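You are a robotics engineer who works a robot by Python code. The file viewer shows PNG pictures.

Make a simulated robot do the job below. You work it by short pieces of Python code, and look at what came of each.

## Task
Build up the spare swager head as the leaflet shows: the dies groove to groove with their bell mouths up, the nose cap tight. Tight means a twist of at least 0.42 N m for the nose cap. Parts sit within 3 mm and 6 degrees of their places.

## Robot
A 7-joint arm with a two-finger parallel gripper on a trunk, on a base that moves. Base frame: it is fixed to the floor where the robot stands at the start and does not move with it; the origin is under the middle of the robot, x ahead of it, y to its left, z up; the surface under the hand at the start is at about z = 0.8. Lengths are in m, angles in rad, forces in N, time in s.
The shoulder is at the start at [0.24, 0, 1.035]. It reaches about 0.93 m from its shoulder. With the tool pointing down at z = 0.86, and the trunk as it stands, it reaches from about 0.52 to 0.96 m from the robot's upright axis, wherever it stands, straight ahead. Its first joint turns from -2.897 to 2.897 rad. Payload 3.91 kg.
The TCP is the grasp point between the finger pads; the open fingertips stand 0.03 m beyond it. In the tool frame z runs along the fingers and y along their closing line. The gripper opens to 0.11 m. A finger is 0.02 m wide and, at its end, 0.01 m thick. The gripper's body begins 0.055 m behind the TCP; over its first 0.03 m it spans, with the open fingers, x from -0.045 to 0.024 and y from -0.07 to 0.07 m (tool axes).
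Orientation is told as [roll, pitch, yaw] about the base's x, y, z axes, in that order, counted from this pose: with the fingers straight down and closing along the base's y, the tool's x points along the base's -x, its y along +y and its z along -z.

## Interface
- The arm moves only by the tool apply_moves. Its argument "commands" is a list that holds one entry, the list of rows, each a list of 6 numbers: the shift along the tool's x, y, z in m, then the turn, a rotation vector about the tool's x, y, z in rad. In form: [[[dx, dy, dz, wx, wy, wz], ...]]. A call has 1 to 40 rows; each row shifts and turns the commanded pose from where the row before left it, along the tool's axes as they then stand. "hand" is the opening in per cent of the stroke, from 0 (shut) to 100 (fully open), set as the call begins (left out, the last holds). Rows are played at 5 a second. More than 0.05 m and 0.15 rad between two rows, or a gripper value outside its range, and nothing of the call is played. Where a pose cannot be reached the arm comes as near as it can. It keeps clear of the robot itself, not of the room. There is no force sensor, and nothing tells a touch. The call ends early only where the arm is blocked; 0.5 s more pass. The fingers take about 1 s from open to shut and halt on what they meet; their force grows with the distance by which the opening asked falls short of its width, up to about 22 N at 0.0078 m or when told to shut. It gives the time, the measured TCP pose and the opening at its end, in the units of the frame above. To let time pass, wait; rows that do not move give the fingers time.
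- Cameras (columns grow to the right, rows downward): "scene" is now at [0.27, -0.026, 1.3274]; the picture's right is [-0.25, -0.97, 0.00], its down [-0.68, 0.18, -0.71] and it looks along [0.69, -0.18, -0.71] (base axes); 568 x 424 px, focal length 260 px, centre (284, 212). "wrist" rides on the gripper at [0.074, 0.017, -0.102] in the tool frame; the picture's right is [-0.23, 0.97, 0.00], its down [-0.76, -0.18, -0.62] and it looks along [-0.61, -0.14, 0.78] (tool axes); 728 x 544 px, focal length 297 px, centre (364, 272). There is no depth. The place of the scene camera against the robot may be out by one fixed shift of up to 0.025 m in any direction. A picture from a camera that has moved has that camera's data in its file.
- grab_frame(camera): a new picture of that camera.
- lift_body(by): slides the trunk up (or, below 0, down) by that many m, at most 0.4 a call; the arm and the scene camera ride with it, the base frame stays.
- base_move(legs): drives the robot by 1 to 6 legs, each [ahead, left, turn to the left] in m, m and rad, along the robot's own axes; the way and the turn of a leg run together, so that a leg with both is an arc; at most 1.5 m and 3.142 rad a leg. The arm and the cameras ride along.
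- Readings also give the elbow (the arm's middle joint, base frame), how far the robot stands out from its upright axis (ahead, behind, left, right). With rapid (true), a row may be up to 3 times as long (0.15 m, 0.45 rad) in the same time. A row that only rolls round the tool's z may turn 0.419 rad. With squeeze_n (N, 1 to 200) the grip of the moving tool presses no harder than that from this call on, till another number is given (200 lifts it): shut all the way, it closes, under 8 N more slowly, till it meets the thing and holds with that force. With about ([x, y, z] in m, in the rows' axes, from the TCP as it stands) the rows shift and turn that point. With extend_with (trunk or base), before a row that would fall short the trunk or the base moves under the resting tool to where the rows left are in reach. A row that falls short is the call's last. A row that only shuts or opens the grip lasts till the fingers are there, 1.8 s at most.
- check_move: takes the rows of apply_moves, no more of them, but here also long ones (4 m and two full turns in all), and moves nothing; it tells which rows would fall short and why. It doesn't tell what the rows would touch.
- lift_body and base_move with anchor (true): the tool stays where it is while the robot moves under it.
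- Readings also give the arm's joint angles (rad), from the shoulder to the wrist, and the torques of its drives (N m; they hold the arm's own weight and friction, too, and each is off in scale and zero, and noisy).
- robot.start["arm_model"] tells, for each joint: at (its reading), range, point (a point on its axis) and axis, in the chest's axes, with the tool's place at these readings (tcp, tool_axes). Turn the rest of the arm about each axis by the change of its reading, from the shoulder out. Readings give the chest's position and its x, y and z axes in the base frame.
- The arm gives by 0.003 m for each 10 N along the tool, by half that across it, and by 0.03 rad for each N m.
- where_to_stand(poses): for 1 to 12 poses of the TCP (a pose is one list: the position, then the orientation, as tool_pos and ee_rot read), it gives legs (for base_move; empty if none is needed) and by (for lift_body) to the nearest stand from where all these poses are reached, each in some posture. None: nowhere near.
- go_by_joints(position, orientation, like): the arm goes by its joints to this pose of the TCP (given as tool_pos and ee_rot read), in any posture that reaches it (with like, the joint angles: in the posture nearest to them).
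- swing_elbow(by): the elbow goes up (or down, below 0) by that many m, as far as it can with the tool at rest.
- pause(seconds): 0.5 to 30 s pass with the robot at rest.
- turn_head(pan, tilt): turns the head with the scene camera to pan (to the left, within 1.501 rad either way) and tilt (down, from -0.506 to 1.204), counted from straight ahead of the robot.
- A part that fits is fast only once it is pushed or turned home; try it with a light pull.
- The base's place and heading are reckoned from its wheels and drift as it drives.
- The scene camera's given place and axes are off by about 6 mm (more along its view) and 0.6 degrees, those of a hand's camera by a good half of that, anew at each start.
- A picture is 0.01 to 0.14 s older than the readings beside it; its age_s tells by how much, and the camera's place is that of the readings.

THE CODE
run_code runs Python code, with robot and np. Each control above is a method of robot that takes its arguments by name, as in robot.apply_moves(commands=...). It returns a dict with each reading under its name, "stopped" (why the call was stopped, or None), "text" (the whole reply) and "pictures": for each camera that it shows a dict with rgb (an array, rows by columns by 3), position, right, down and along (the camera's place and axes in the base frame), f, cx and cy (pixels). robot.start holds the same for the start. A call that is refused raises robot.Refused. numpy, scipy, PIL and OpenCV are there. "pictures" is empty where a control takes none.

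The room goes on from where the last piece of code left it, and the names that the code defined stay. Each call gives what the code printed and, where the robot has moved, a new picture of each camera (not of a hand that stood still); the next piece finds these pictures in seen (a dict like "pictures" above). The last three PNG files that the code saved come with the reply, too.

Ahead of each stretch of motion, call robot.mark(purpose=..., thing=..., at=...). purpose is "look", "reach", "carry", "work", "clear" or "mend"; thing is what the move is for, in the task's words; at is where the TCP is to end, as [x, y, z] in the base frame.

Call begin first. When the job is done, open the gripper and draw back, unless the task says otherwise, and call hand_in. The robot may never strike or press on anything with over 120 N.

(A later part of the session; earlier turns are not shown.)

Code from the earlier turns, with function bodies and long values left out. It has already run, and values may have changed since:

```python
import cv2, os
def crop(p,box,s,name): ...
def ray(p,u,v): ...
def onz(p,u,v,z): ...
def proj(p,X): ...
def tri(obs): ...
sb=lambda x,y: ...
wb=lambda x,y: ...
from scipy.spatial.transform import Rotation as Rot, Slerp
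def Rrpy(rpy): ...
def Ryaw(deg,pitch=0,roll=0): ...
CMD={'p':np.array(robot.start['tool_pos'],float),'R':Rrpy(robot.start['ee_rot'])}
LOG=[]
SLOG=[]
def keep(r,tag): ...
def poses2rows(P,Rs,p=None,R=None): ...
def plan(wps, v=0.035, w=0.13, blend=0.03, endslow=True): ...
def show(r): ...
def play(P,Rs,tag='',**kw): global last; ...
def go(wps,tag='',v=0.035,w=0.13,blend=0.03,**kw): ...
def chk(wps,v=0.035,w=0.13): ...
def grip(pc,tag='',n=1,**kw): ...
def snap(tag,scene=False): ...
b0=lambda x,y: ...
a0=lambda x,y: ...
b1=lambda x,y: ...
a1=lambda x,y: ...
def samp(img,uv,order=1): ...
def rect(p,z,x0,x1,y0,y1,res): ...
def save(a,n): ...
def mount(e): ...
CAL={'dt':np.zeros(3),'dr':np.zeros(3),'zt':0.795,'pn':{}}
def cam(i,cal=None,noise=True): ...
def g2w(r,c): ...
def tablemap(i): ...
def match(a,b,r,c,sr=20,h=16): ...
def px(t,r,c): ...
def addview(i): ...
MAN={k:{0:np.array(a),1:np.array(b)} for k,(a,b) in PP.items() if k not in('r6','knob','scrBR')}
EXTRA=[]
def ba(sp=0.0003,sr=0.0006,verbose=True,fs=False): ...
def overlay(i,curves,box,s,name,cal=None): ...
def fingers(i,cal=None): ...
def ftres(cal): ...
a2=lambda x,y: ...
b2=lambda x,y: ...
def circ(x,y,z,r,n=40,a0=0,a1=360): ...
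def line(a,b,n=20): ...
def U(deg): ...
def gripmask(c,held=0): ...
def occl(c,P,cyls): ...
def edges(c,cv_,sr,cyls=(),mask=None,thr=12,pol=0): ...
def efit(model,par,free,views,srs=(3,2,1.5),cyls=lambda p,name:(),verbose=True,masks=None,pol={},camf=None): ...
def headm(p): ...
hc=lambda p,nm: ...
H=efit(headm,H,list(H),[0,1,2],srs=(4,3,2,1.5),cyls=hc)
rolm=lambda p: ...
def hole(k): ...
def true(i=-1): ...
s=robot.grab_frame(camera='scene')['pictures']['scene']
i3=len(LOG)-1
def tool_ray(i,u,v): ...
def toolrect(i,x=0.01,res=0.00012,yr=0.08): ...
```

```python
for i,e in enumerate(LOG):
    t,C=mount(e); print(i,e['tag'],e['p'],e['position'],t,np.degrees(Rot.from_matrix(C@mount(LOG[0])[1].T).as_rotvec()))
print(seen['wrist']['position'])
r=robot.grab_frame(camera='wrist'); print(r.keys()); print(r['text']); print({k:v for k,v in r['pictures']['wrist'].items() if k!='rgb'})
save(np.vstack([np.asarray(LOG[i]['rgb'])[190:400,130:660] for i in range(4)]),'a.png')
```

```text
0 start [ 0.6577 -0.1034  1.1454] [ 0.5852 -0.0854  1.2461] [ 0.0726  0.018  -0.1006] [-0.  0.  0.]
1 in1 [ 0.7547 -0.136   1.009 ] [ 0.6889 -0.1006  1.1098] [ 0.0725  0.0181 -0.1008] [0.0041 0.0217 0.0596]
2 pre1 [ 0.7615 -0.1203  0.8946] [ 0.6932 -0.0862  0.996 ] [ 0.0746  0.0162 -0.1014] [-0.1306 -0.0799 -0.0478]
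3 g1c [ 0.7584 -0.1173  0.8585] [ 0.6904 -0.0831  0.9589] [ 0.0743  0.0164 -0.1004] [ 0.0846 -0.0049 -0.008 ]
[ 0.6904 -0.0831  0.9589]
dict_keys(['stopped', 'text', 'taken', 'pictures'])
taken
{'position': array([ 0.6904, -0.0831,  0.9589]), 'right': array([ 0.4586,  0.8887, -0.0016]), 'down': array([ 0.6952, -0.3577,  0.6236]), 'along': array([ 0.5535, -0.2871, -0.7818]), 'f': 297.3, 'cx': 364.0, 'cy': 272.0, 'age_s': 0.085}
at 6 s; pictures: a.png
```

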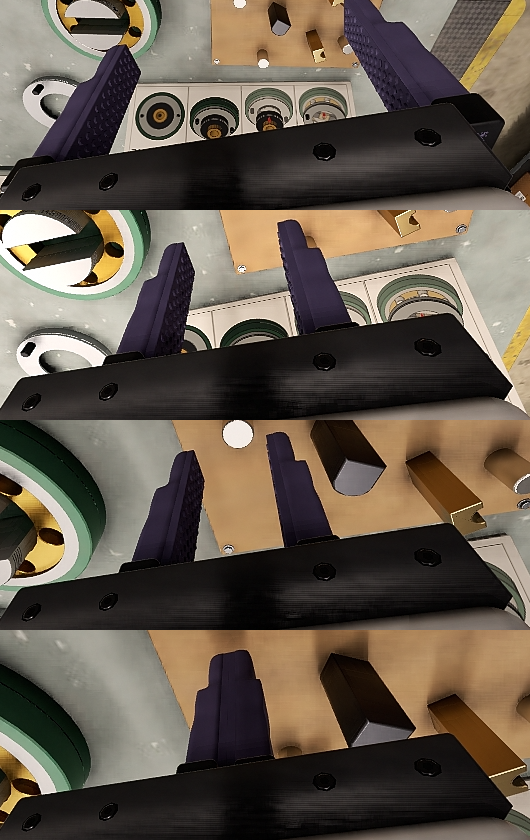

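```python
TN=np.array([0.074,0.017,-0.102]); RN=Rot.from_matrix(np.array([mount(e)[1] for e in LOG])).mean().as_matrix()
def basepose(e):
    if 'bp' not in e:
        C=np.stack([e['right'],e['down'],e['along']],1); Rc=Rot.from_matrix(C@RN.T).as_matrix()
        R=Rot.from_rotvec(0.3*Rot.from_matrix(Rc@e['R'].T).as_rotvec()).as_matrix()@e['R']
        e['bp']=(0.5*(e['p']+e['position']-R@TN),R)
    return e['bp']
def cam(i,cal=None,noise=True):
    cal=cal or CAL
    if i<0: i=len(LOG)+i
    e=LOG[i]; p,R=basepose(e)
    if noise and i in cal['pn']:
        n=cal['pn'][i]; p=p+n[:3]; R=Rot.from_rotvec(n[3:]).as_matrix()@R
    C=R@Rot.from_rotvec(cal['dr']).as_matrix()@RN
    return {'rgb':e['rgb'],'position':p+R@(TN+cal['dt']),'right':C[:,0],'down':C[:,1],'along':C[:,2],'f':e['f']*cal.get('fs',1),'cx':e['cx'],'cy':e['cy'],'p':p,'R':R,'w':e['w']}
STEP=[(0,-1,(208.3,274.3)),(0,1,(533.3,212)),(1,-1,(274.4,261.4)),(1,1,(449.2,228.2)),(3,-1,(327.6,251.4)),(3,1,(390.3,239.3))]
def stepres(cal):
    X=[]
    for i,s,uv in STEP:
        c=cam(i,cal); o,d=ray(c,*uv); o=c['R'].T@(o-c['p']); d=c['R'].T@d; Y=o+d*(0.01-o[0])/d[0]; X.append([s*Y[1]-c['w']/2,Y[2]])
    X=np.array(X); return ((X-X.mean(0))/[0.0002,0.0004]).ravel()
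EXTRA[:]=[ftres,stepres]
CAL['dt']=np.array([0.0023,0.001,0.0]); CAL['pn']={}
addview(3)
b3=lambda x,y:(x/1.9,y/1.9)
for k,v in {'r1':b3(804,167),'h1a':b3(1059,324),'h1b':b3(1219,270),'h2a':b3(944,531),'h2b':b3(1036,549),'h2abot':b3(877,404),'d2bot':b3(1058,504),'d2bot2':b3(1112,482),'hole46':b3(296,659)}.items(): MAN[k][3]=np.array(v)
ba(sp=0.0007,sr=0.0012); print(stepres(CAL).round(1),ftres(CAL).round(1))
LOG[1]['cmd']=np.array([0.755,-0.135,1.01]);LOG[2]['cmd']=np.array([0.7605,-0.1193,0.895]);LOG[3]['cmd']=CMD['p'].copy();LOG[0]['cmd']=LOG[0]['p']
for i in range(4): c=cam(i); print(i,'true-cmd',((c['p']-LOG[i]['cmd'])*1000).round(1),'true-read',((c['p']-LOG[i]['p'])*1000).round(1),'true-camread',((c['p']-(LOG[i]['position']-c['R']@TN))*1000).round(1))
H=efit(headm,H,list(H),[0,1,2,3],cyls=hc)
RP={}
for nm,(x,y),vs in(('r2',(0.7603,-0.1191),[0,1,2]),('r1',(0.7112,-0.0715),[0,1,2,3])):
    RP[nm]=efit(rolm,{'x':x,'y':y,'z':0.8377,'r':0.0085},['x','y','z','r'],vs)
c=cam(3); print('roller in tool at the failed grasp',c['R'].T@(np.array([RP['r2'][k] for k in 'xyz'])-c['p']))
```

```text
view 3 matches 7 tracks 91
dt mm [2.1903 0.4159 0.269 ] +- [0.2697 0.2416 0.428 ] dr deg [ 0.0518 -0.3516 -0.2109] +- [0.0741 0.0924 0.0917] zt 0.7969 +- 1.02 fs 1.0 cost 51.4 n 347
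0 start n 31 rms 0.17 [ 0.32 -0.67  0.08 -0.93 -1.21 -0.9 ]
1 in1 n 29 rms 0.12 [0.03 0.78 0.17 0.82 1.16 2.34]
2 pre1 n 8 rms 0.19 [-0.53  0.18 -0.08 -0.18 -0.2  -0.79]
3 g1c n 7 rms 0.05 [ 0.18 -0.29 -0.18  0.51 -0.23 -0.82]
[-0.   0.1 -0.5 -0.2  1.7  0.4  0.9 -0.3 -1.5 -0.  -0.5  0.1] [ 0.3 -1.4  1.   0.7 -1.4 -0.6 -0.9 -2.6 -0.   2.   0.1 -0.7  0.3  2.1]
0 true-cmd [ 1.  -0.2 -0.6] true-read [ 1.  -0.2 -0.6] true-camread [-0.5 -1.   0.7]
1 true-cmd [ 0.6  0.1 -1.4] true-read [ 0.9  1.1 -0.4] true-camread [-0.8  0.2  0.9]
2 true-cmd [ 0.1 -1.1 -0.8] true-read [-0.9 -0.1 -0.4] true-camread [-0.2  0.5  0.2]
3 true-cmd [ 0.5 -0.3 -2. ] true-read [-0.1 -0.6 -1. ] true-camread [0.4 0.  0.6]
{'x': 0.7397, 'y': -0.3295, 'zr': 0.8331, 'rg': 0.075, 'rw': 0.0643, 'zc': 0.8288, 'rh': 0.0529, 'rp': 0.0101, 'ah': 45.3721, 'zh': 0.861, 'rs': 0.0403, 'sw': 0.0134, 'as': 75.2746} n 1344 med 0.11
{'x': 0.7617, 'y': -0.1182, 'z': 0.8369, 'r': 0.0087} n 120 med 0.11
{'x': 0.7125, 'y': -0.0709, 'z': 0.8365, 'r': 0.0087} n 159 med 0.11
roller in tool at the failed grasp [-0.0033  0.0005  0.0206]
at 6 s; pictures: none, as the robot has not moved
```

```python
def look(tag,scene=True):
    snap(tag,scene); LOG[-1]['cmd']=CMD['p'].copy(); LOG[-1]['cmdR']=CMD['R'].copy(); return len(LOG)-1
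robot.mark(purpose='mend',thing='roller (the first one slipped out of the grip)',at=[0.7125,-0.071,0.855])
go([((0.752,-0.112,0.925),Ryaw(5)),((0.7125,-0.0709,0.925),Ryaw(38)),((0.7125,-0.0709,0.895),Ryaw(45))],hand=30,blend=0.025)
i=look('pre r1')
crop(SLOG[-1],(200,160,330,265),9,'a.png')
```

```text
t 8.1 pos [0.7132, -0.0727, 0.8936] rot [-0.23  0.   45.03] w 0.033 stop None | err mm [ 0.7 -1.8 -1.4] deg [-0.16 -0.16  0.03]
   q [-0.799, 1.733, 1.529, 1.878, 1.405, 1.559, 1.274] tq [-0.34, 14.0, -10.64, -1.08, 0.06, -0.03, 0.12] elbow [0.512, 0.2305, 1.0957]
at 8 s; pictures: scene, wrist, a.png
```

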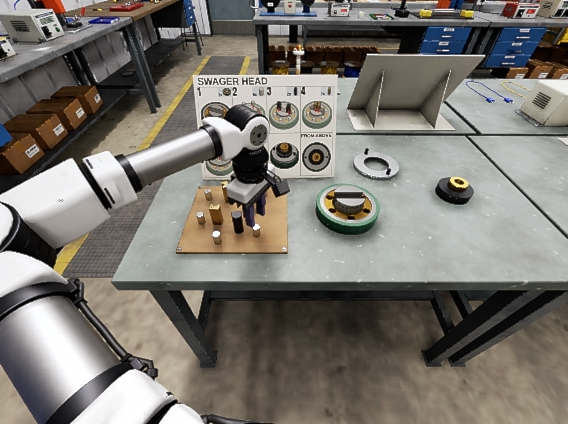

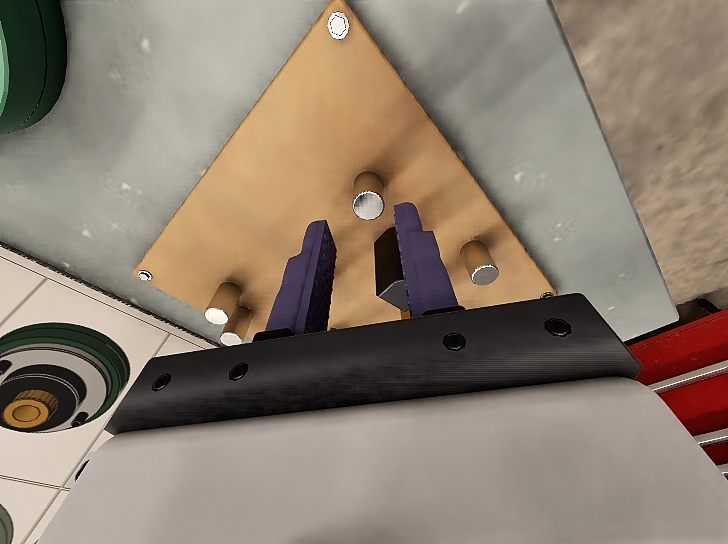

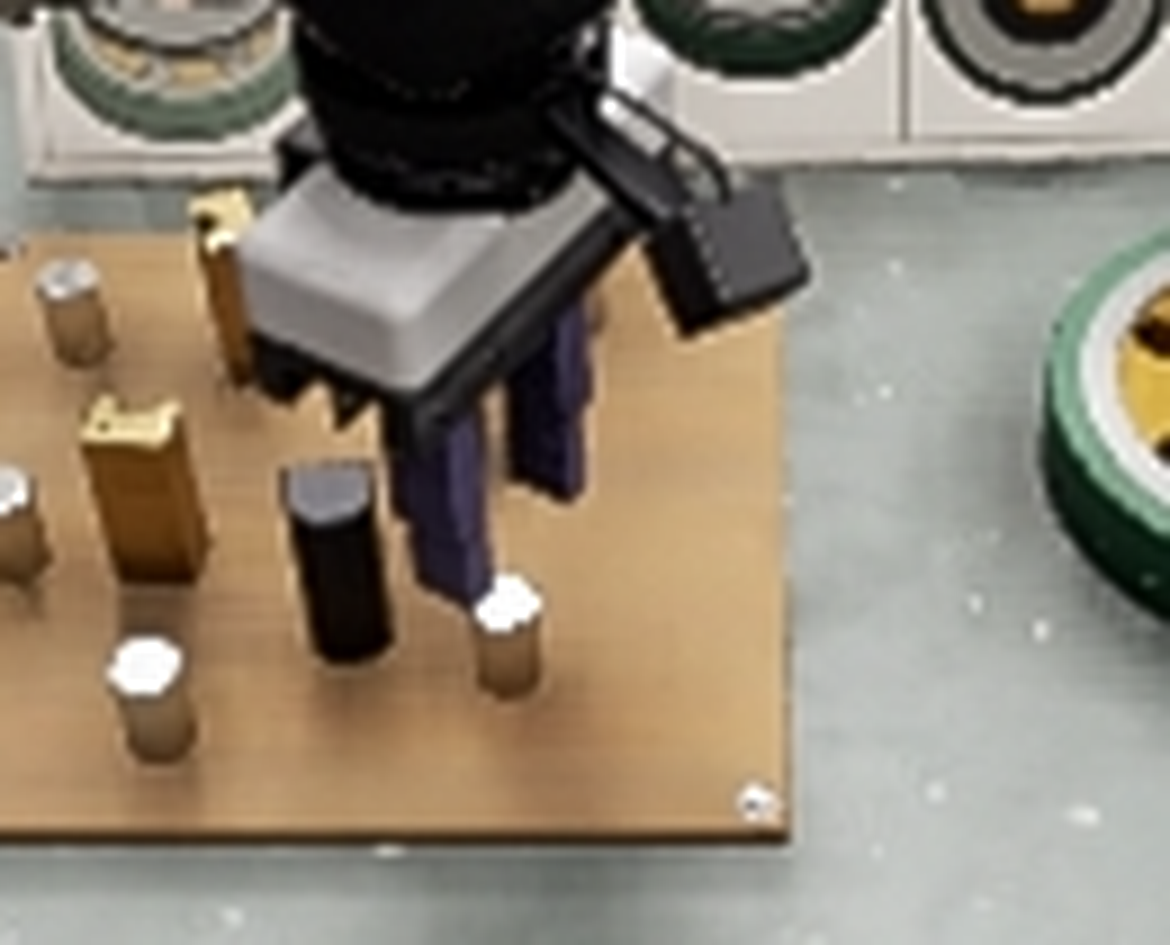

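```python
p=efit(rolm,RP['r1'],['x','y'],[4]); MAN['r1'][4]=proj(cam(4),np.array([p[k] for k in 'xyz']))
for j in range(4):
    p=efit(rolm,RP['r1'],['x','y'],[j],verbose=False); MAN['r1'][j]=proj(cam(j),np.array([p[k] for k in 'xyz']))
MAN['scrFR'][4]=np.array([338.5,26.5])
addview(4); ba(sp=0.0007,sr=0.0012)
def rep(i): c=cam(i); print(i,LOG[i]['tag'],'true-cmd',((c['p']-LOG[i]['cmd'])*1000).round(1),'true-read',((c['p']-LOG[i]['p'])*1000).round(1))
for i in range(5): rep(i)
RP['r1']=efit(rolm,RP['r1'],['x','y','z','r'],[0,1,2,3,4])
for nm,uv in(('r2',(217,316)),('r4',(232,339)),('r3',(484.5,275))):
    X=onz(cam(4),*uv,RP['r1']['z']); RP[nm]=efit(rolm,{**RP['r1'],'x':X[0],'y':X[1]},['x','y'],[4])
efit(rolm,RP['r4'],['x','y'],[0]);efit(rolm,RP['r3'],['x','y'],[0])
c=cam(4); print('roller in tool',c['R'].T@(np.array([RP['r1'][k] for k in 'xyz'])-c['p']))
overlay(4,[circ(v['x'],v['y'],v['z'],v['r']) for v in RP.values()]+fingers(4),(180,160,520,360),4,'a.png');
```

```text
{'x': 0.712, 'y': -0.0702} n 36 med 0.15
view 4 matches 9 tracks 93
dt mm [2.2637 0.3589 0.2097] +- [0.2515 0.2252 0.4168] dr deg [ 0.0228 -0.3627 -0.2194] +- [0.0635 0.079  0.0906] zt 0.7968 +- 0.91 fs 1.0 cost 53.0 n 385
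0 start n 36 rms 0.16 [ 0.21 -0.64  0.02 -0.86 -1.25 -0.71]
1 in1 n 29 rms 0.12 [0.   0.94 0.09 0.84 1.29 2.38]
2 pre1 n 8 rms 0.19 [-0.54  0.41 -0.16 -0.24 -0.11 -0.77]
3 g1c n 8 rms 0.05 [ 0.15 -0.06 -0.27  0.45 -0.34 -0.76]
4 pre r1 n 8 rms 0.04 [ 0.18 -0.65  0.33  0.14  0.08 -0.36]
0 start true-cmd [ 0.9 -0.1 -0.7] true-read [ 0.9 -0.1 -0.7]
1 in1 true-cmd [ 0.6  0.3 -1.5] true-read [ 0.9  1.3 -0.5]
2 pre1 true-cmd [ 0.1 -0.9 -0.8] true-read [-0.9  0.1 -0.4]
3 g1c true-cmd [ 0.5 -0.1 -2.1] true-read [-0.1 -0.4 -1.1]
4 pre r1 true-cmd [ 0.8 -2.2 -2. ] true-read [ 0.1 -0.4 -0.6]
{'x': 0.7124, 'y': -0.0707, 'z': 0.8362, 'r': 0.0087} n 194 med 0.11
{'x': 0.8551, 'y': -0.1202} n 40 med 0.26
{'x': 0.8768, 'y': -0.1019} n 15 med 0.14
{'x': 0.7134, 'y': 0.0266} n 26 med 0.39
{'x': 0.8781, 'y': -0.1022} n 40 med 0.13
{'x': 0.7137, 'y': 0.0259} n 40 med 0.1
roller in tool [-0.0011  0.0025  0.0567]
at 8 s; pictures: a.png
```

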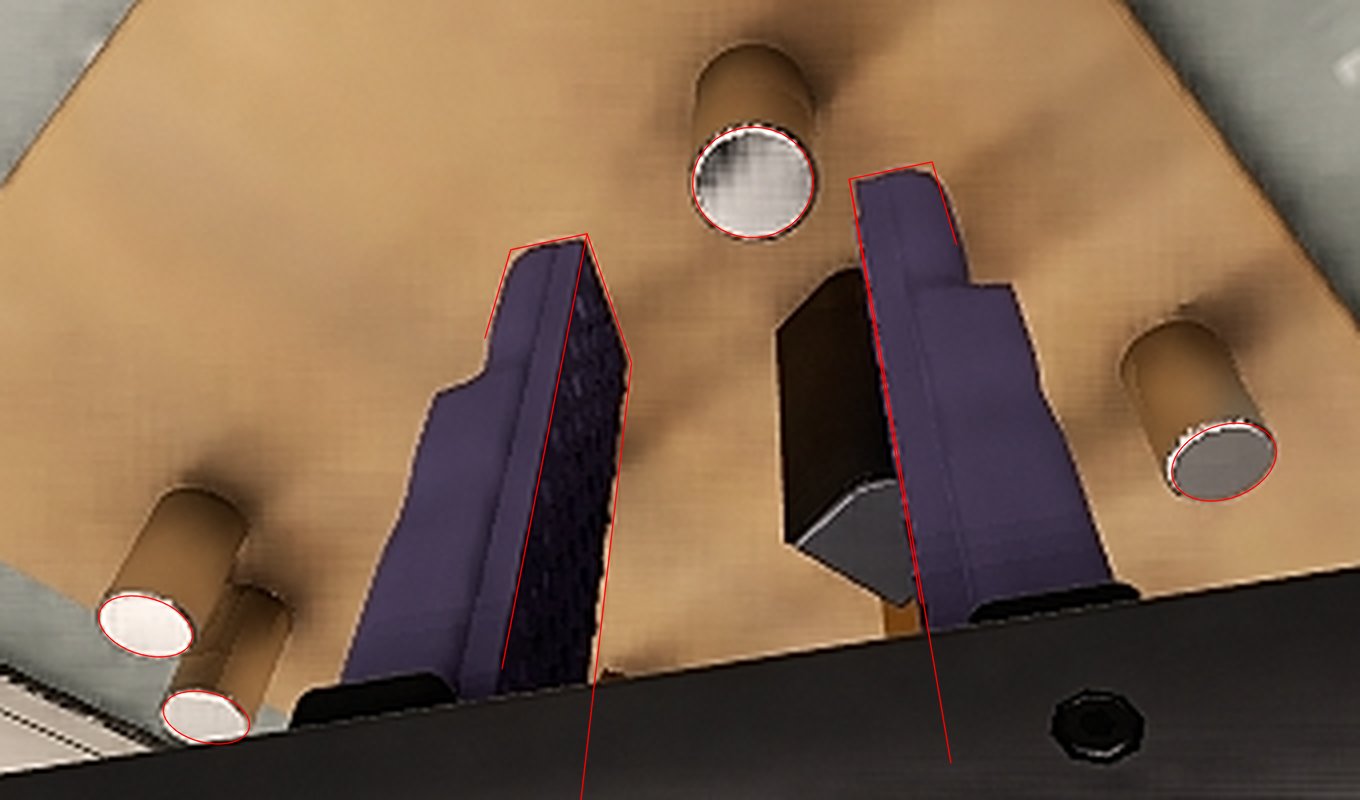

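```python
def P3(d): return np.array([d['x'],d['y'],d['z']])
tgt=P3(RP['r1'])+[0,0,0.017]
robot.mark(purpose='reach',thing='roller',at=list(tgt))
go([(tgt-np.array([0.0006,-0.0013,-0.002]),Ryaw(45))])
i=look('at r1')
def intool(i,X): c=cam(i); return c['R'].T@(np.array(X)-c['p'])
p=efit(rolm,RP['r1'],['x','y'],[i]); print(intool(i,P3(p)))
MAN['r1'][i]=proj(cam(i),P3(p)); addview(i); ba(sp=0.0007,sr=0.0012); rep(i)
p=efit(rolm,RP['r1'],['x','y','z'],[1,2,3,4,i]); print(intool(i,P3(p)))
overlay(i,[circ(p['x'],p['y'],p['z'],p['r'])]+fingers(i),(280,170,460,310),7,'a.png');
```

```text
t 9.1 pos [0.7143, -0.0702, 0.8535] rot [-0.17 -0.06 44.98] w 0.033 stop None | err mm [ 2.5 -0.8 -1.7] deg [-0.08 -0.16 -0.02]
   q [-0.798, 1.686, 1.595, 1.887, 1.47, 1.508, 1.274] tq [0.15, 14.24, -10.53, -0.65, 0.05, -0.04, -0.01] elbow [0.5154, 0.2315, 1.0762]
{'x': 0.7126, 'y': -0.0696} n 34 med 0.36
[0.0005 0.0021 0.0172]
view 5 matches 8 tracks 93
dt mm [2.2514 0.4103 0.105 ] +- [0.244  0.2178 0.4117] dr deg [ 0.0356 -0.3343 -0.2109] +- [0.0589 0.0733 0.0898] zt 0.7969 +- 0.82 fs 1.0 cost 55.9 n 409
0 start n 36 rms 0.16 [ 0.32 -0.47  0.01 -0.58 -1.25 -0.5 ]
1 in1 n 29 rms 0.12 [0.03 1.12 0.06 0.98 1.22 2.55]
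2 pre1 n 8 rms 0.19 [-0.56  0.59 -0.2  -0.21 -0.14 -0.63]
3 g1c n 8 rms 0.06 [ 0.12  0.13 -0.3   0.43 -0.25 -0.61]
4 pre r1 n 8 rms 0.04 [ 0.13 -0.36  0.31  0.44  0.31 -0.08]
5 at r1 n 8 rms 0.06 [-0.03 -1.    0.12 -0.61 -0.54 -1.01]
5 at r1 true-cmd [ 2.5 -2.2 -1.6] true-read [ 0.1 -1.4  0.1]
{'x': 0.7124, 'y': -0.0705, 'z': 0.8363} n 182 med 0.16
[0.0006 0.0023 0.0173]
at 9 s; pictures: scene, wrist, a.png
```

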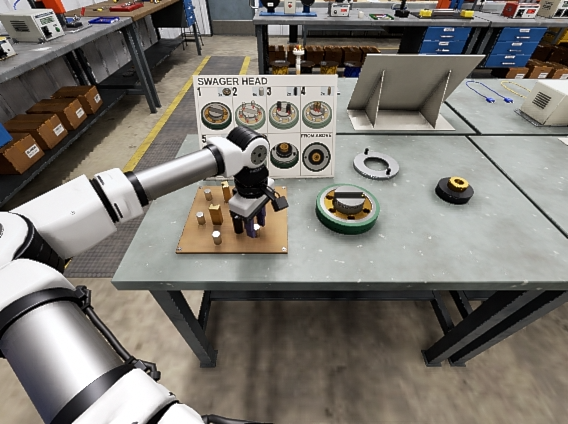

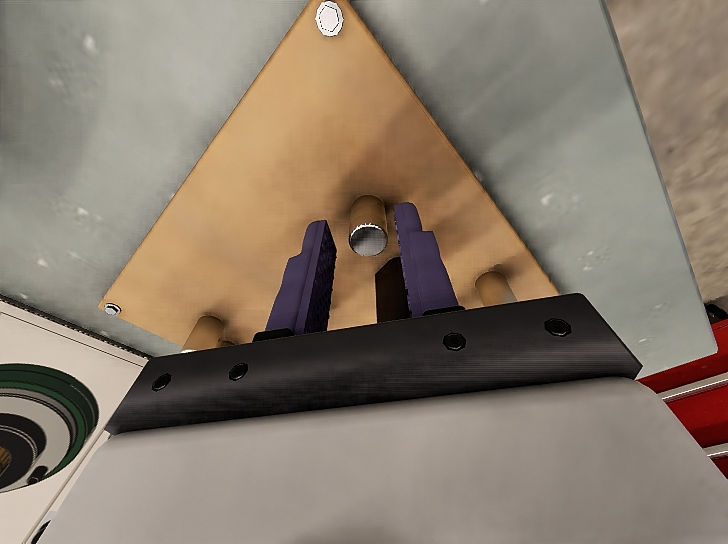

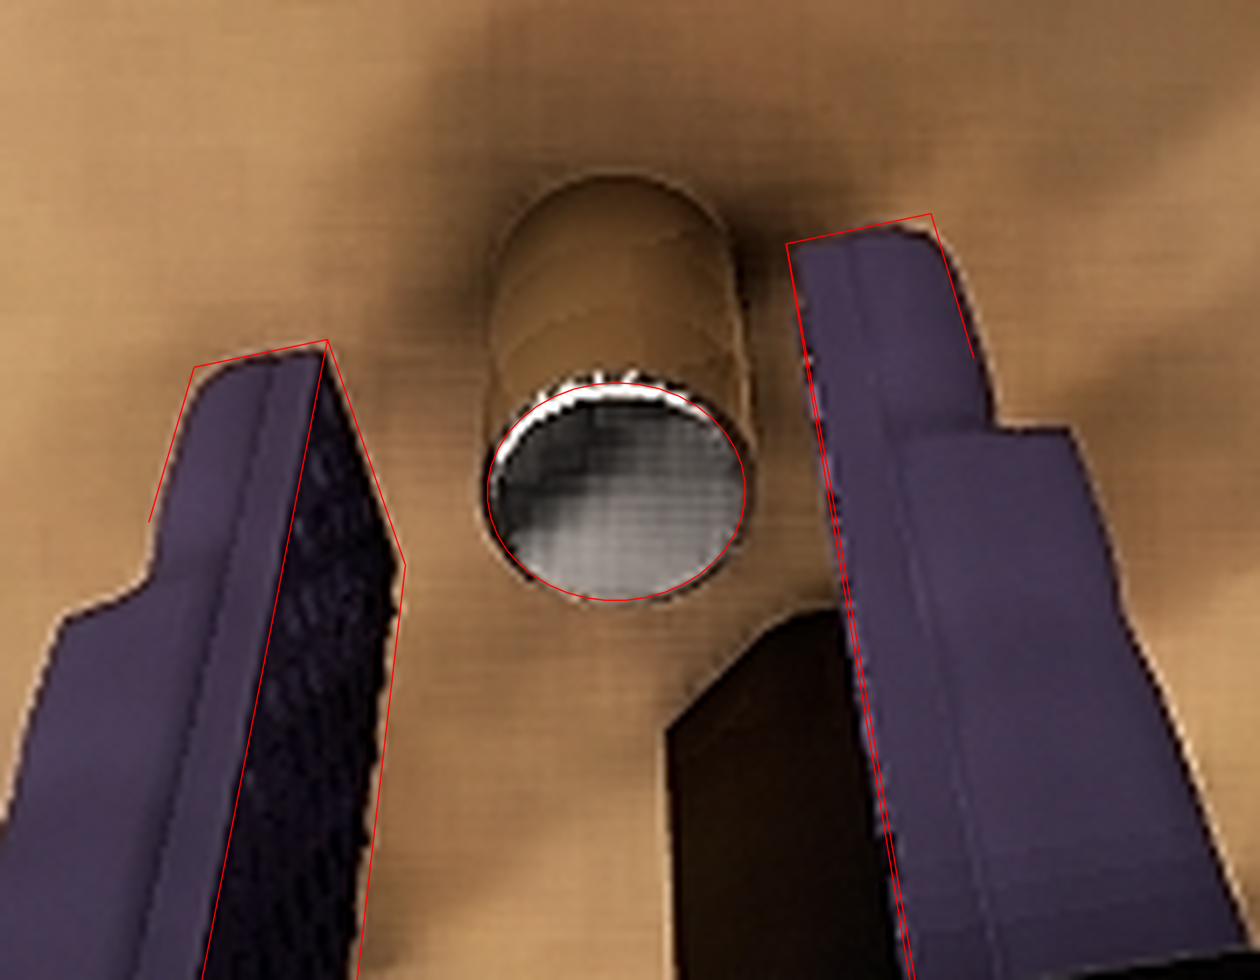

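```python
d=CMD['R']@np.array([0.0006,0.0023,0])
play([CMD['p']+d]*4,[CMD['R']]*4,hand=13,squeeze_n=7)
i=look('held r1')
def heldm(i):
    c=cam(i)
    def m(p):
        Q=Rot.from_rotvec(np.radians([p.get('ax',0),p.get('ay',0),0])).as_matrix()
        f=lambda X:(X@Q.T+[p['x'],p['y'],p['z']])@c['R'].T+c['p']
        o={'top':f(circ(0,0,0,0.0087,40,-180,180)),'bot':f(circ(0,0,0.0295,0.0093,20,-65,90))}
        return o
    return m
HP=efit(heldm(i),{'x':0,'y':0,'z':0.0173,'ax':0,'ay':0},['x','y'],[i])
overlay(i,list(heldm(i)(HP).values())+fingers(i),(280,170,460,310),7,'a.png');
```

```text
t 10.4 pos [0.7126, -0.0685, 0.8528] rot [-0.4   0.   44.81] w 0.0186 stop None | err mm [ 2.8 -0.3 -2.4] deg [-0.28 -0.28 -0.19]
   q [-0.808, 1.686, 1.595, 1.897, 1.471, 1.506, 1.274] tq [0.08, 14.28, -10.23, -0.53, 0.02, -0.03, -0.03] elbow [0.5087, 0.2343, 1.0755]
{'x': 0.0001, 'y': -0.001} n 27 med 0.38
at 10 s; pictures: scene, wrist, a.png
```

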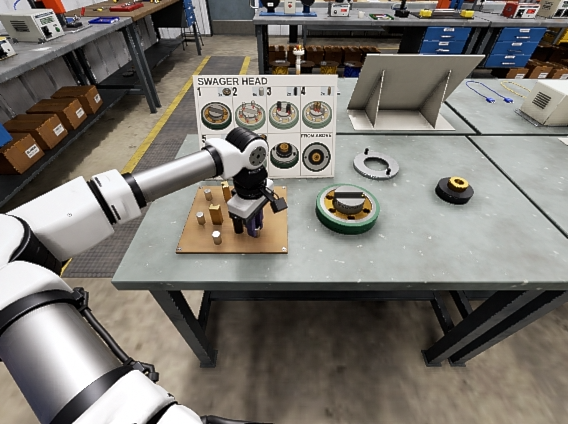

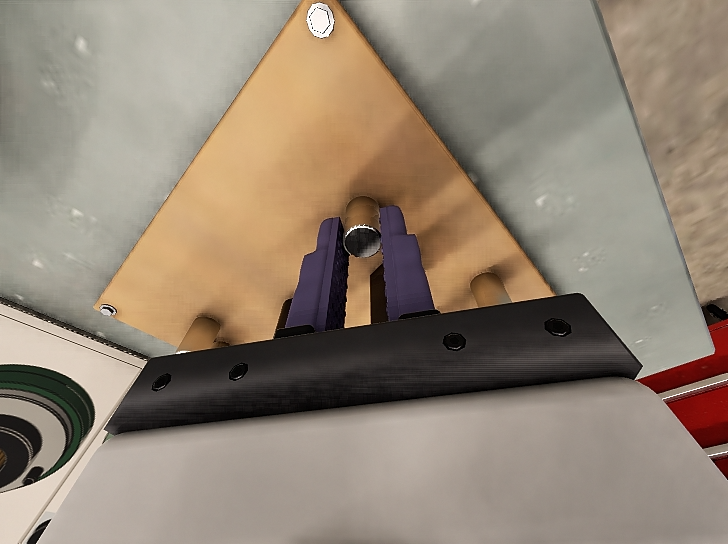

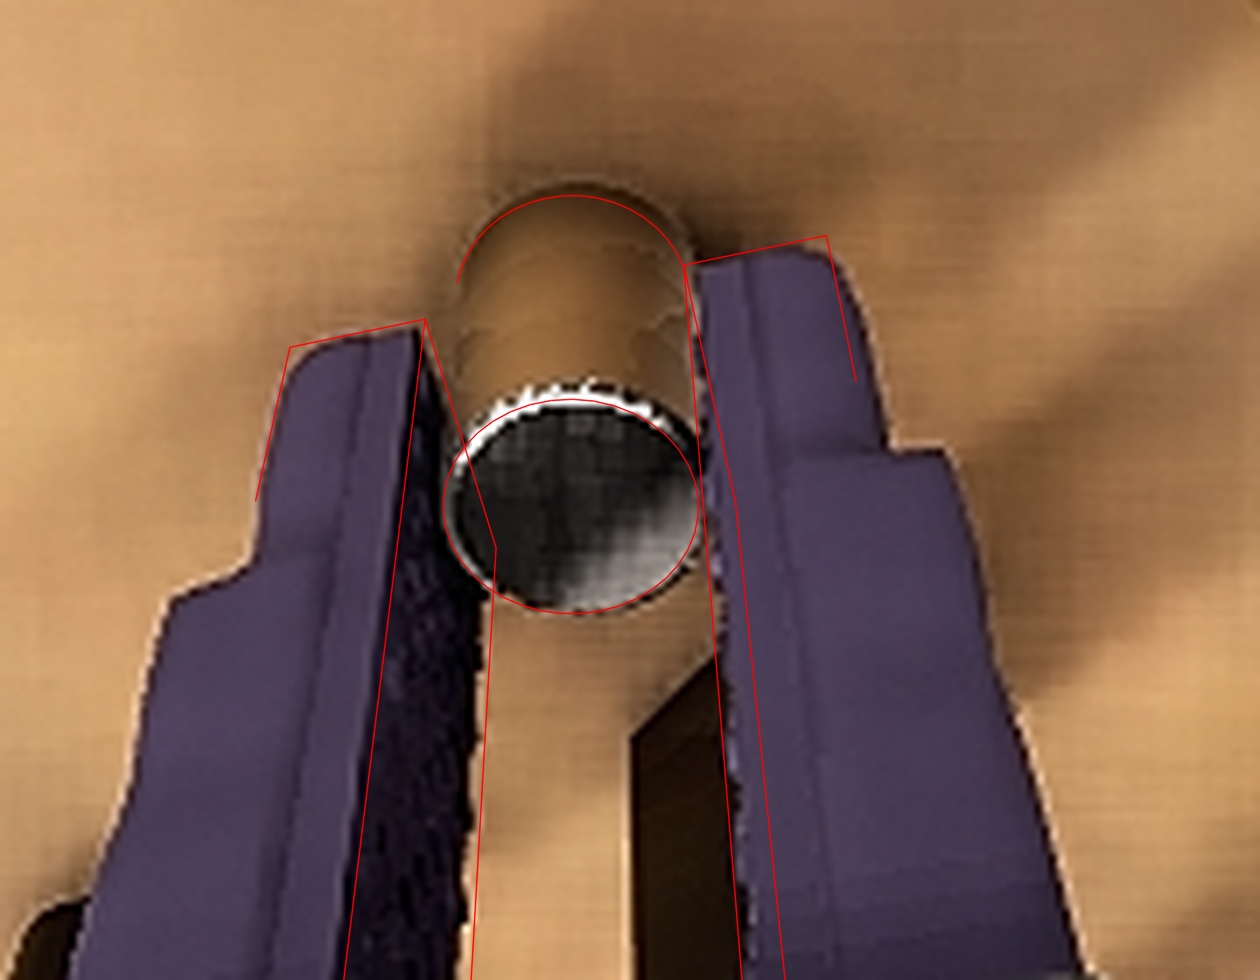

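```python
H=efit(headm,H,list(H),[0,1,2,3],cyls=hc)
h=hole(3); R_=Ryaw(45); BOT=0.047
E=np.array([0.0015,-0.001,-0.0017])
pre=h+U(H['ah']+180)*0.003+[0,0,0.840+BOT]
robot.mark(purpose='carry',thing='roller',at=[h[0],h[1],0.866])
go([(CMD['p']+[-0.003,-0.008,0.075],R_),((pre[0]-E[0],pre[1]-E[1],0.935),R_),(pre-E,R_)],blend=0.035)
i=look('pre hole3')
def headloc(i,free=('x','y','dz'),masks=None,verbose=True):
    def m(p): return {k:v+[0,0,p['dz']] for k,v in headm(p).items()}
    c=cam(i); mk=np.zeros((544,728),np.uint8)
    if c['w']<0.03:
        P=np.vstack([circ(0,0,z,0.012) for z in HELDZ])@c['R'].T+c['p']; cv2.fillConvexPoly(mk,cv2.convexHull(proj(c,P).astype(np.int32)),1)
    for cy in OCC:
        P=np.vstack([circ(cy[0],cy[1],z,cy[2]) for z in cy[3:]]); cv2.fillConvexPoly(mk,cv2.convexHull(proj(c,P).astype(np.int32)),1)
    p=efit(m,{**H,'dz':0},list(free),[i],srs=(6,3,2,1.5),cyls=hc,masks={i:mk>0},verbose=verbose)
    return p,m
HELDZ=(0.016,0.048); OCC=[]
p,m=headloc(i)
HP=efit(heldm(i),{'x':0,'y':0,'z':0.017,'ax':0,'ay':0},['x','y'],[i])
overlay(i,list(m(p).values())+list(heldm(i)(HP).values()),(200,110,540,350),4,'a.png');
crop(LOG[i],(310,160,420,280),9,'b.png')
```

```text
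{'x': 0.7396, 'y': -0.329, 'zr': 0.833, 'rg': 0.075, 'rw': 0.0643, 'zc': 0.8288, 'rh': 0.0529, 'rp': 0.0101, 'ah': 45.3769, 'zh': 0.861, 'rs': 0.0403, 'sw': 0.0134, 'as': 75.2604} n 1342 med 0.11
t 13.6 pos [0.7006, -0.369, 0.886] rot [-0.11 -0.11 44.86] w 0.0186 stop None | err mm [ 1.8 -1.2 -2.7] deg [-0.   -0.16 -0.14]
   q [-0.037, 1.744, 1.625, 1.419, 1.393, 1.543, 0.983] tq [0.17, 18.01, -10.92, -1.53, -0.02, -0.07, 0.12] elbow [0.5984, -0.024, 1.0991]
{'x': 0.7404, 'y': -0.3284, 'dz': -0.0009} n 144 med 0.27
{'x': 0.0001, 'y': -0.0007} n 28 med 0.5
at 14 s; pictures: scene, wrist, a.png, b.png
```

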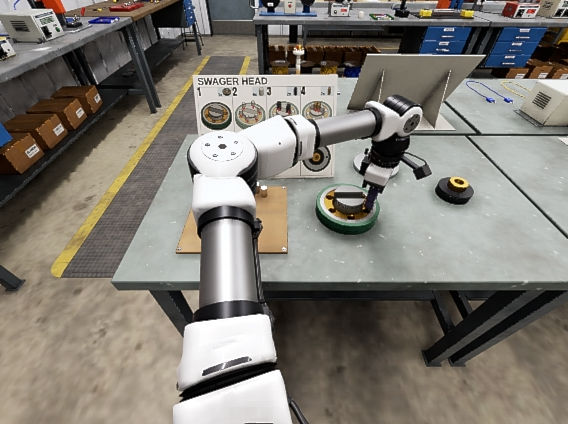

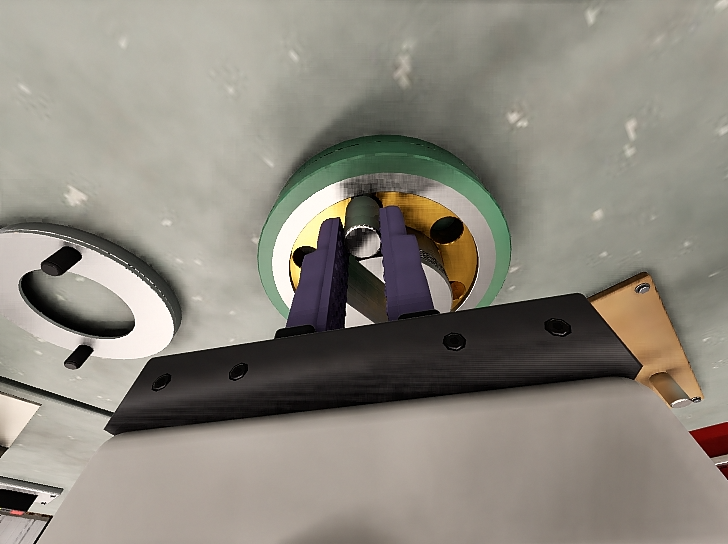

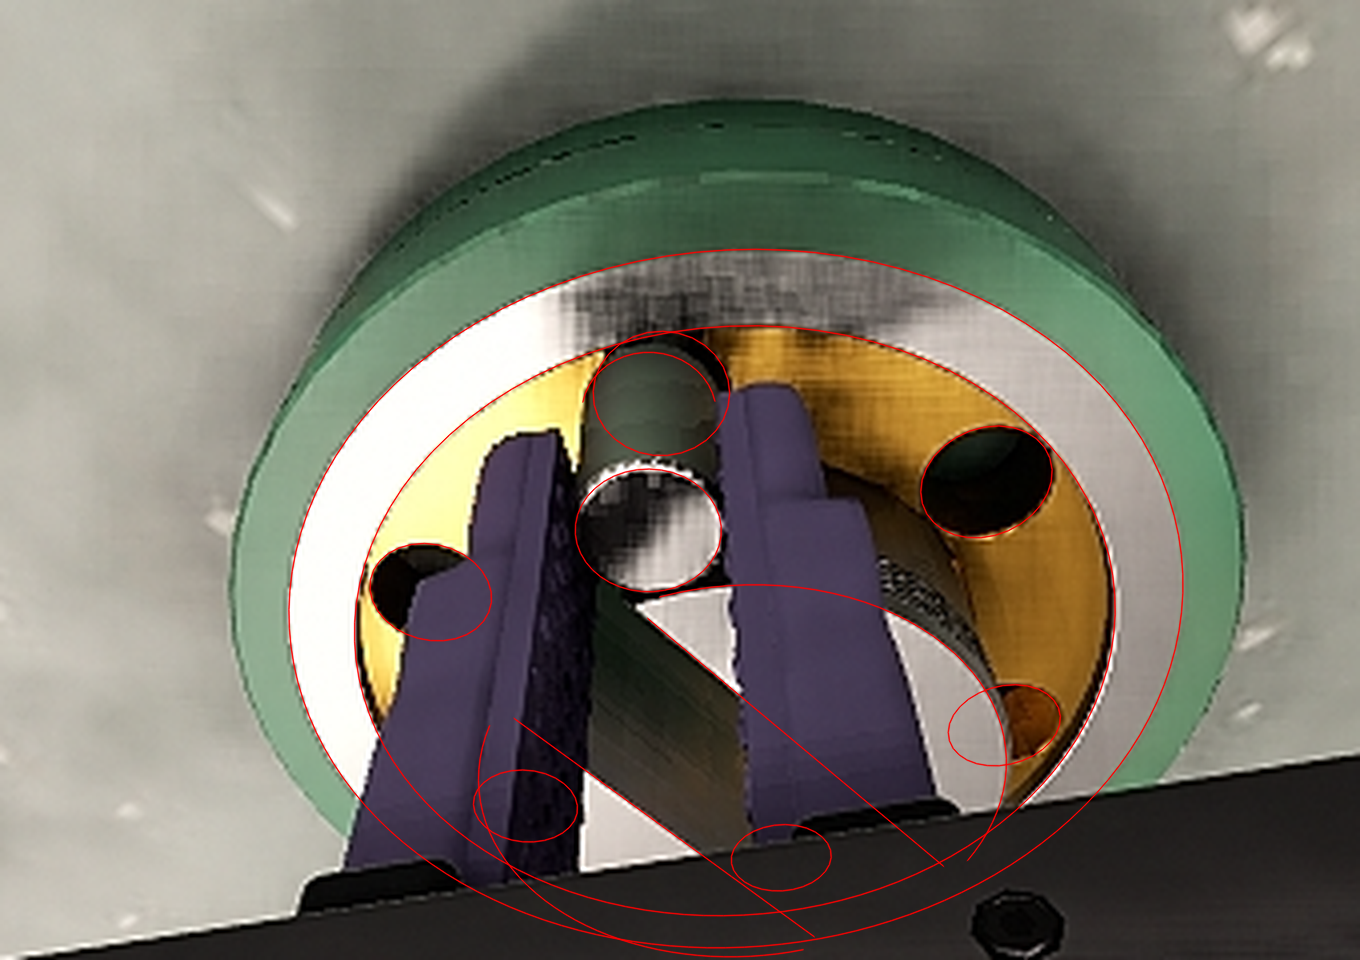

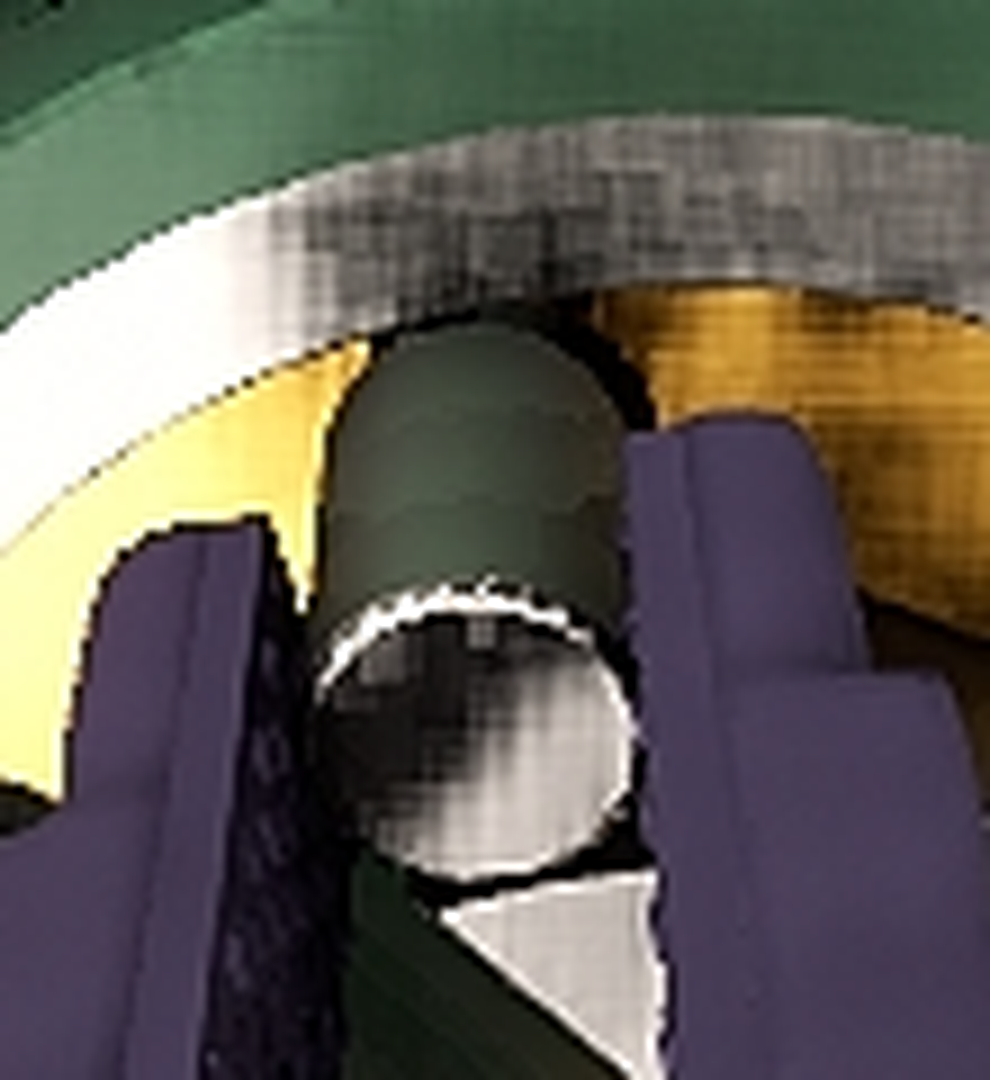

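```python
def rollercurves(c,top,axis,L,rb,rt=0.0086):
    # axis: unit vector from top to bottom; curves facing the camera
    e1=c['position']-top; e1=e1-axis*(e1@axis); dist=np.linalg.norm(e1); e1/=dist; e2=np.cross(axis,e1)
    ring=lambda s,r,a0,a1,n:top+axis*s+r*(np.outer(np.cos(np.radians(np.linspace(a0,a1,n))),e1)+np.outer(np.sin(np.radians(np.linspace(a0,a1,n))),e2))
    al=np.arccos(rb/dist)
    o={'far':ring(0,rt,110,250,24),'bot':ring(L,rb,-70,70,24)}
    for sg in(-1,1): q=top+rb*(np.cos(al)*e1+sg*np.sin(al)*e2); o['s%d'%sg]=line(q+axis*0.004,q+axis*(L-0.002),12)
    return o
for j in(4,5):
    m=lambda p:rollercurves(cam(j),np.array([p['x'],p['y'],RP['r1']['z']]),np.array([0,0,-1.]),p['L'],p['rb'])
    p=efit(m,{'x':0.7124,'y':-0.0705,'L':0.031,'rb':0.0095},['x','y','L','rb'],[j])
overlay(5,m(p).values(),(330,180,410,270),11,'a.png')
def heldm(i,L=None):
    c=cam(i)
    return lambda q:rollercurves(c,c['p']+c['R']@np.array([q['x'],q['y'],q['z']]),c['R']@np.array([np.radians(q['ax']),np.radians(q['ay']),1]),RL,RB)
RL,RB=p['L'],p['rb']
gm_=gripmask
for j in(6,7):
    gripmask=lambda c:np.zeros((544,728),bool)
    mm=lambda q:{k:v for k,v in heldm(j)(q).items() if k in('far','bot')}
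    HP=efit(mm,{'x':0,'y':-0.0005,'z':0.0168,'ax':0,'ay':0},['x','y','ax','ay'],[j])
    gripmask=gm_
overlay(7,heldm(7)(HP).values(),(325,180,405,270),11,'b.png');
```

```text
{'x': 0.7125, 'y': -0.0702, 'L': 0.0309, 'rb': 0.0094} n 59 med 0.13
{'x': 0.7125, 'y': -0.0702, 'L': 0.0306, 'rb': 0.0095} n 63 med 0.12
{'x': 0.0004, 'y': -0.0009, 'ax': 0.3749, 'ay': 1.2822} n 45 med 0.12
{'x': 0.0003, 'y': -0.0003, 'ax': 0.7043, 'ay': 0.0755} n 44 med 0.11
at 14 s; pictures: a.png, b.png
```

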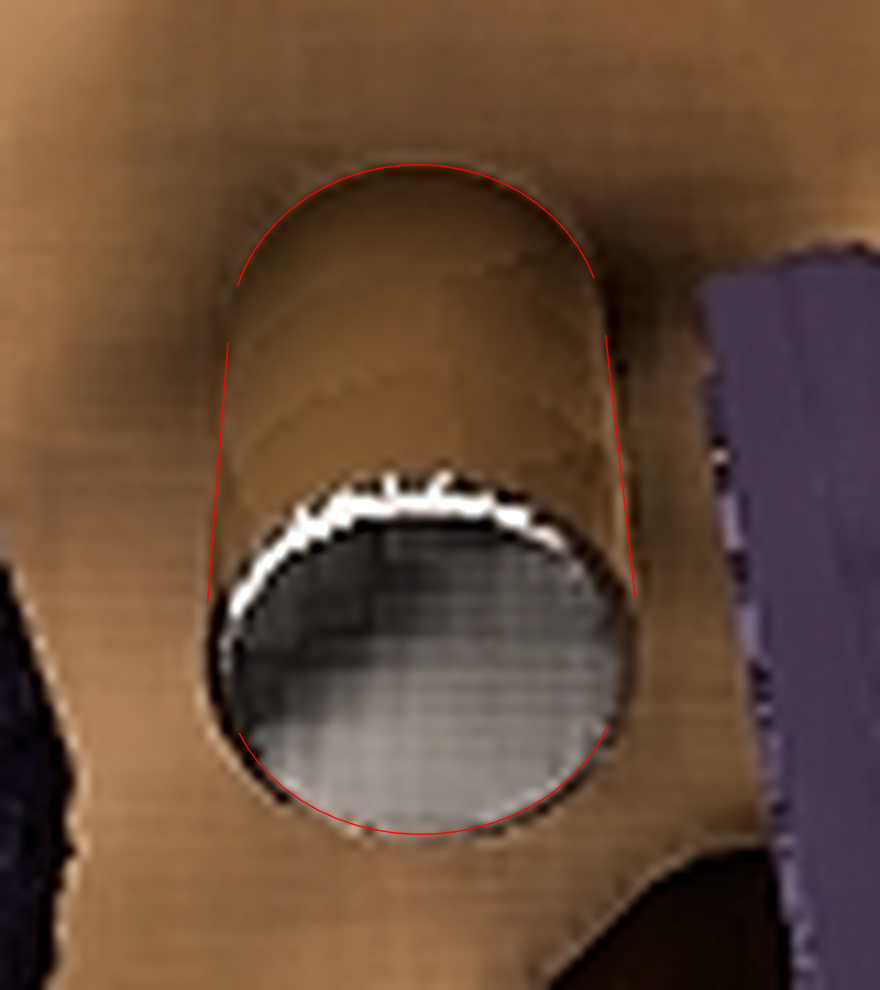

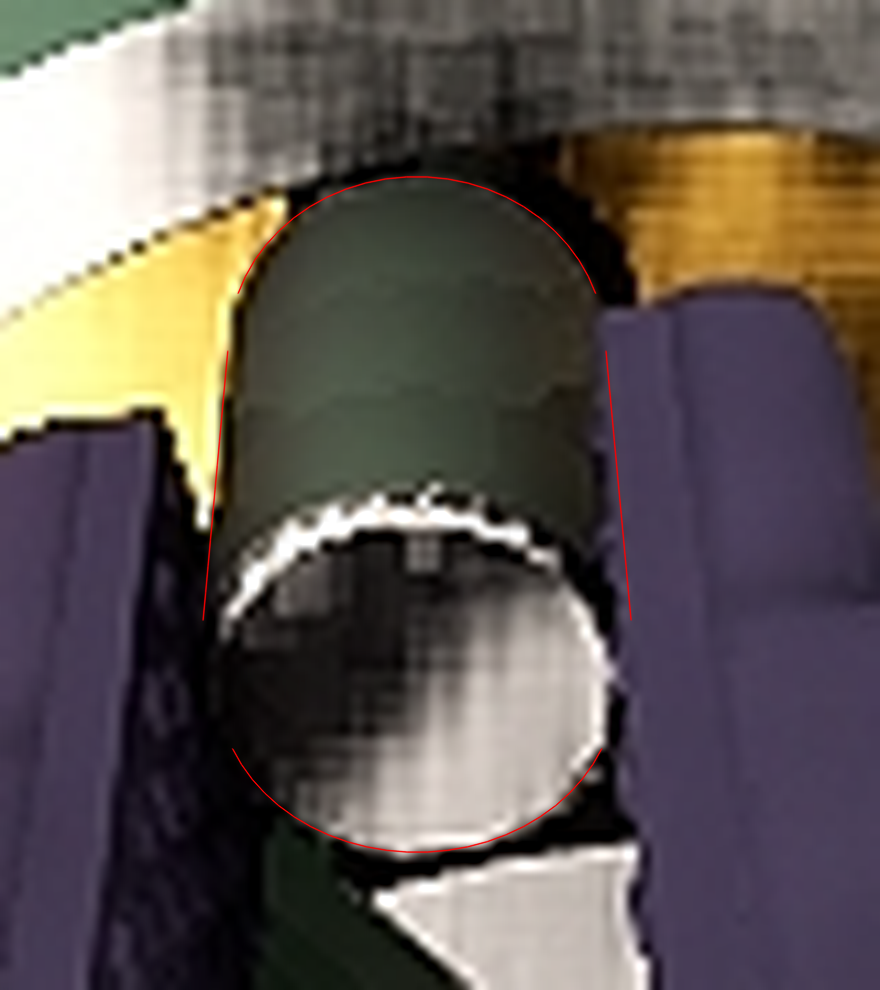

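```python
def heldroller(j,z=0.0168):
    global gripmask
    gripmask=lambda c:np.zeros((544,728),bool)
    try:
        mm=lambda q:{k:v for k,v in heldm(j)(q).items() if k in('far','bot')}
        q=efit(mm,{'x':0,'y':-0.0003,'z':z,'ax':0,'ay':0},['x','y','ax','ay'],[j],srs=(4,2,1.5))
    finally: gripmask=gm_
    return q,np.array([q['x'],q['y'],q['z']])+0.0315*np.array([np.radians(q['ax']),np.radians(q['ay']),1])
def offs(i,k,bt,verbose=True):
    p,m=headloc(i,verbose=verbose); c=cam(i)
    h=np.array([p['x'],p['y'],p['zc']+p['dz']])+U(p['ah']+60*k)*p['rh']
    d=h-(c['p']+c['R']@bt); print('pocket - roller foot, mm',(d*1000).round(2),' tool-cmd mm',((c['p']+[H['x']-p['x'],H['y']-p['y'],-p['dz']]-LOG[i]['cmd'])*1000).round(1)); return d
HP,bt=heldroller(7); print(bt)
d=offs(7,3,bt)
go([(CMD['p']+[d[0],d[1],-0.002],R_),(CMD['p']+d+[0,0,0.002],R_)],v=0.012)
i=look('over hole3'); d=offs(i,3,bt)
crop(LOG[i],(310,160,420,280),8,'b.png')
```

```text
{'x': 0.0003, 'y': -0.0003, 'ax': 0.6928, 'ay': 0.0995} n 44 med 0.12
[ 0.0007 -0.0003  0.0483]
{'x': 0.7404, 'y': -0.3284, 'dz': -0.0009} n 144 med 0.27
pocket - roller foot, mm [  2.51   3.25 -10.27]  tool-cmd mm [ 1.3 -1.5 -1.4]
t 14.5 pos [0.7016, -0.3646, 0.8799] rot [-0.11 -0.11 44.86] w 0.0186 stop None | err mm [ 0.3 -0.1 -0.5] deg [-0.   -0.16 -0.14]
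   q [-0.047, 1.735, 1.632, 1.428, 1.401, 1.532, 0.986] tq [0.36, 17.72, -10.47, -1.18, 0.05, -0.05, 0.0] elbow [0.5972, -0.0197, 1.0923]
{'x': 0.7393, 'y': -0.3287, 'dz': -0.0003} n 154 med 0.27
pocket - roller foot, mm [ 0.19 -0.65 -3.31]  tool-cmd mm [ 1.1 -0.8 -0.1]
at 15 s; pictures: scene, wrist, b.png
```

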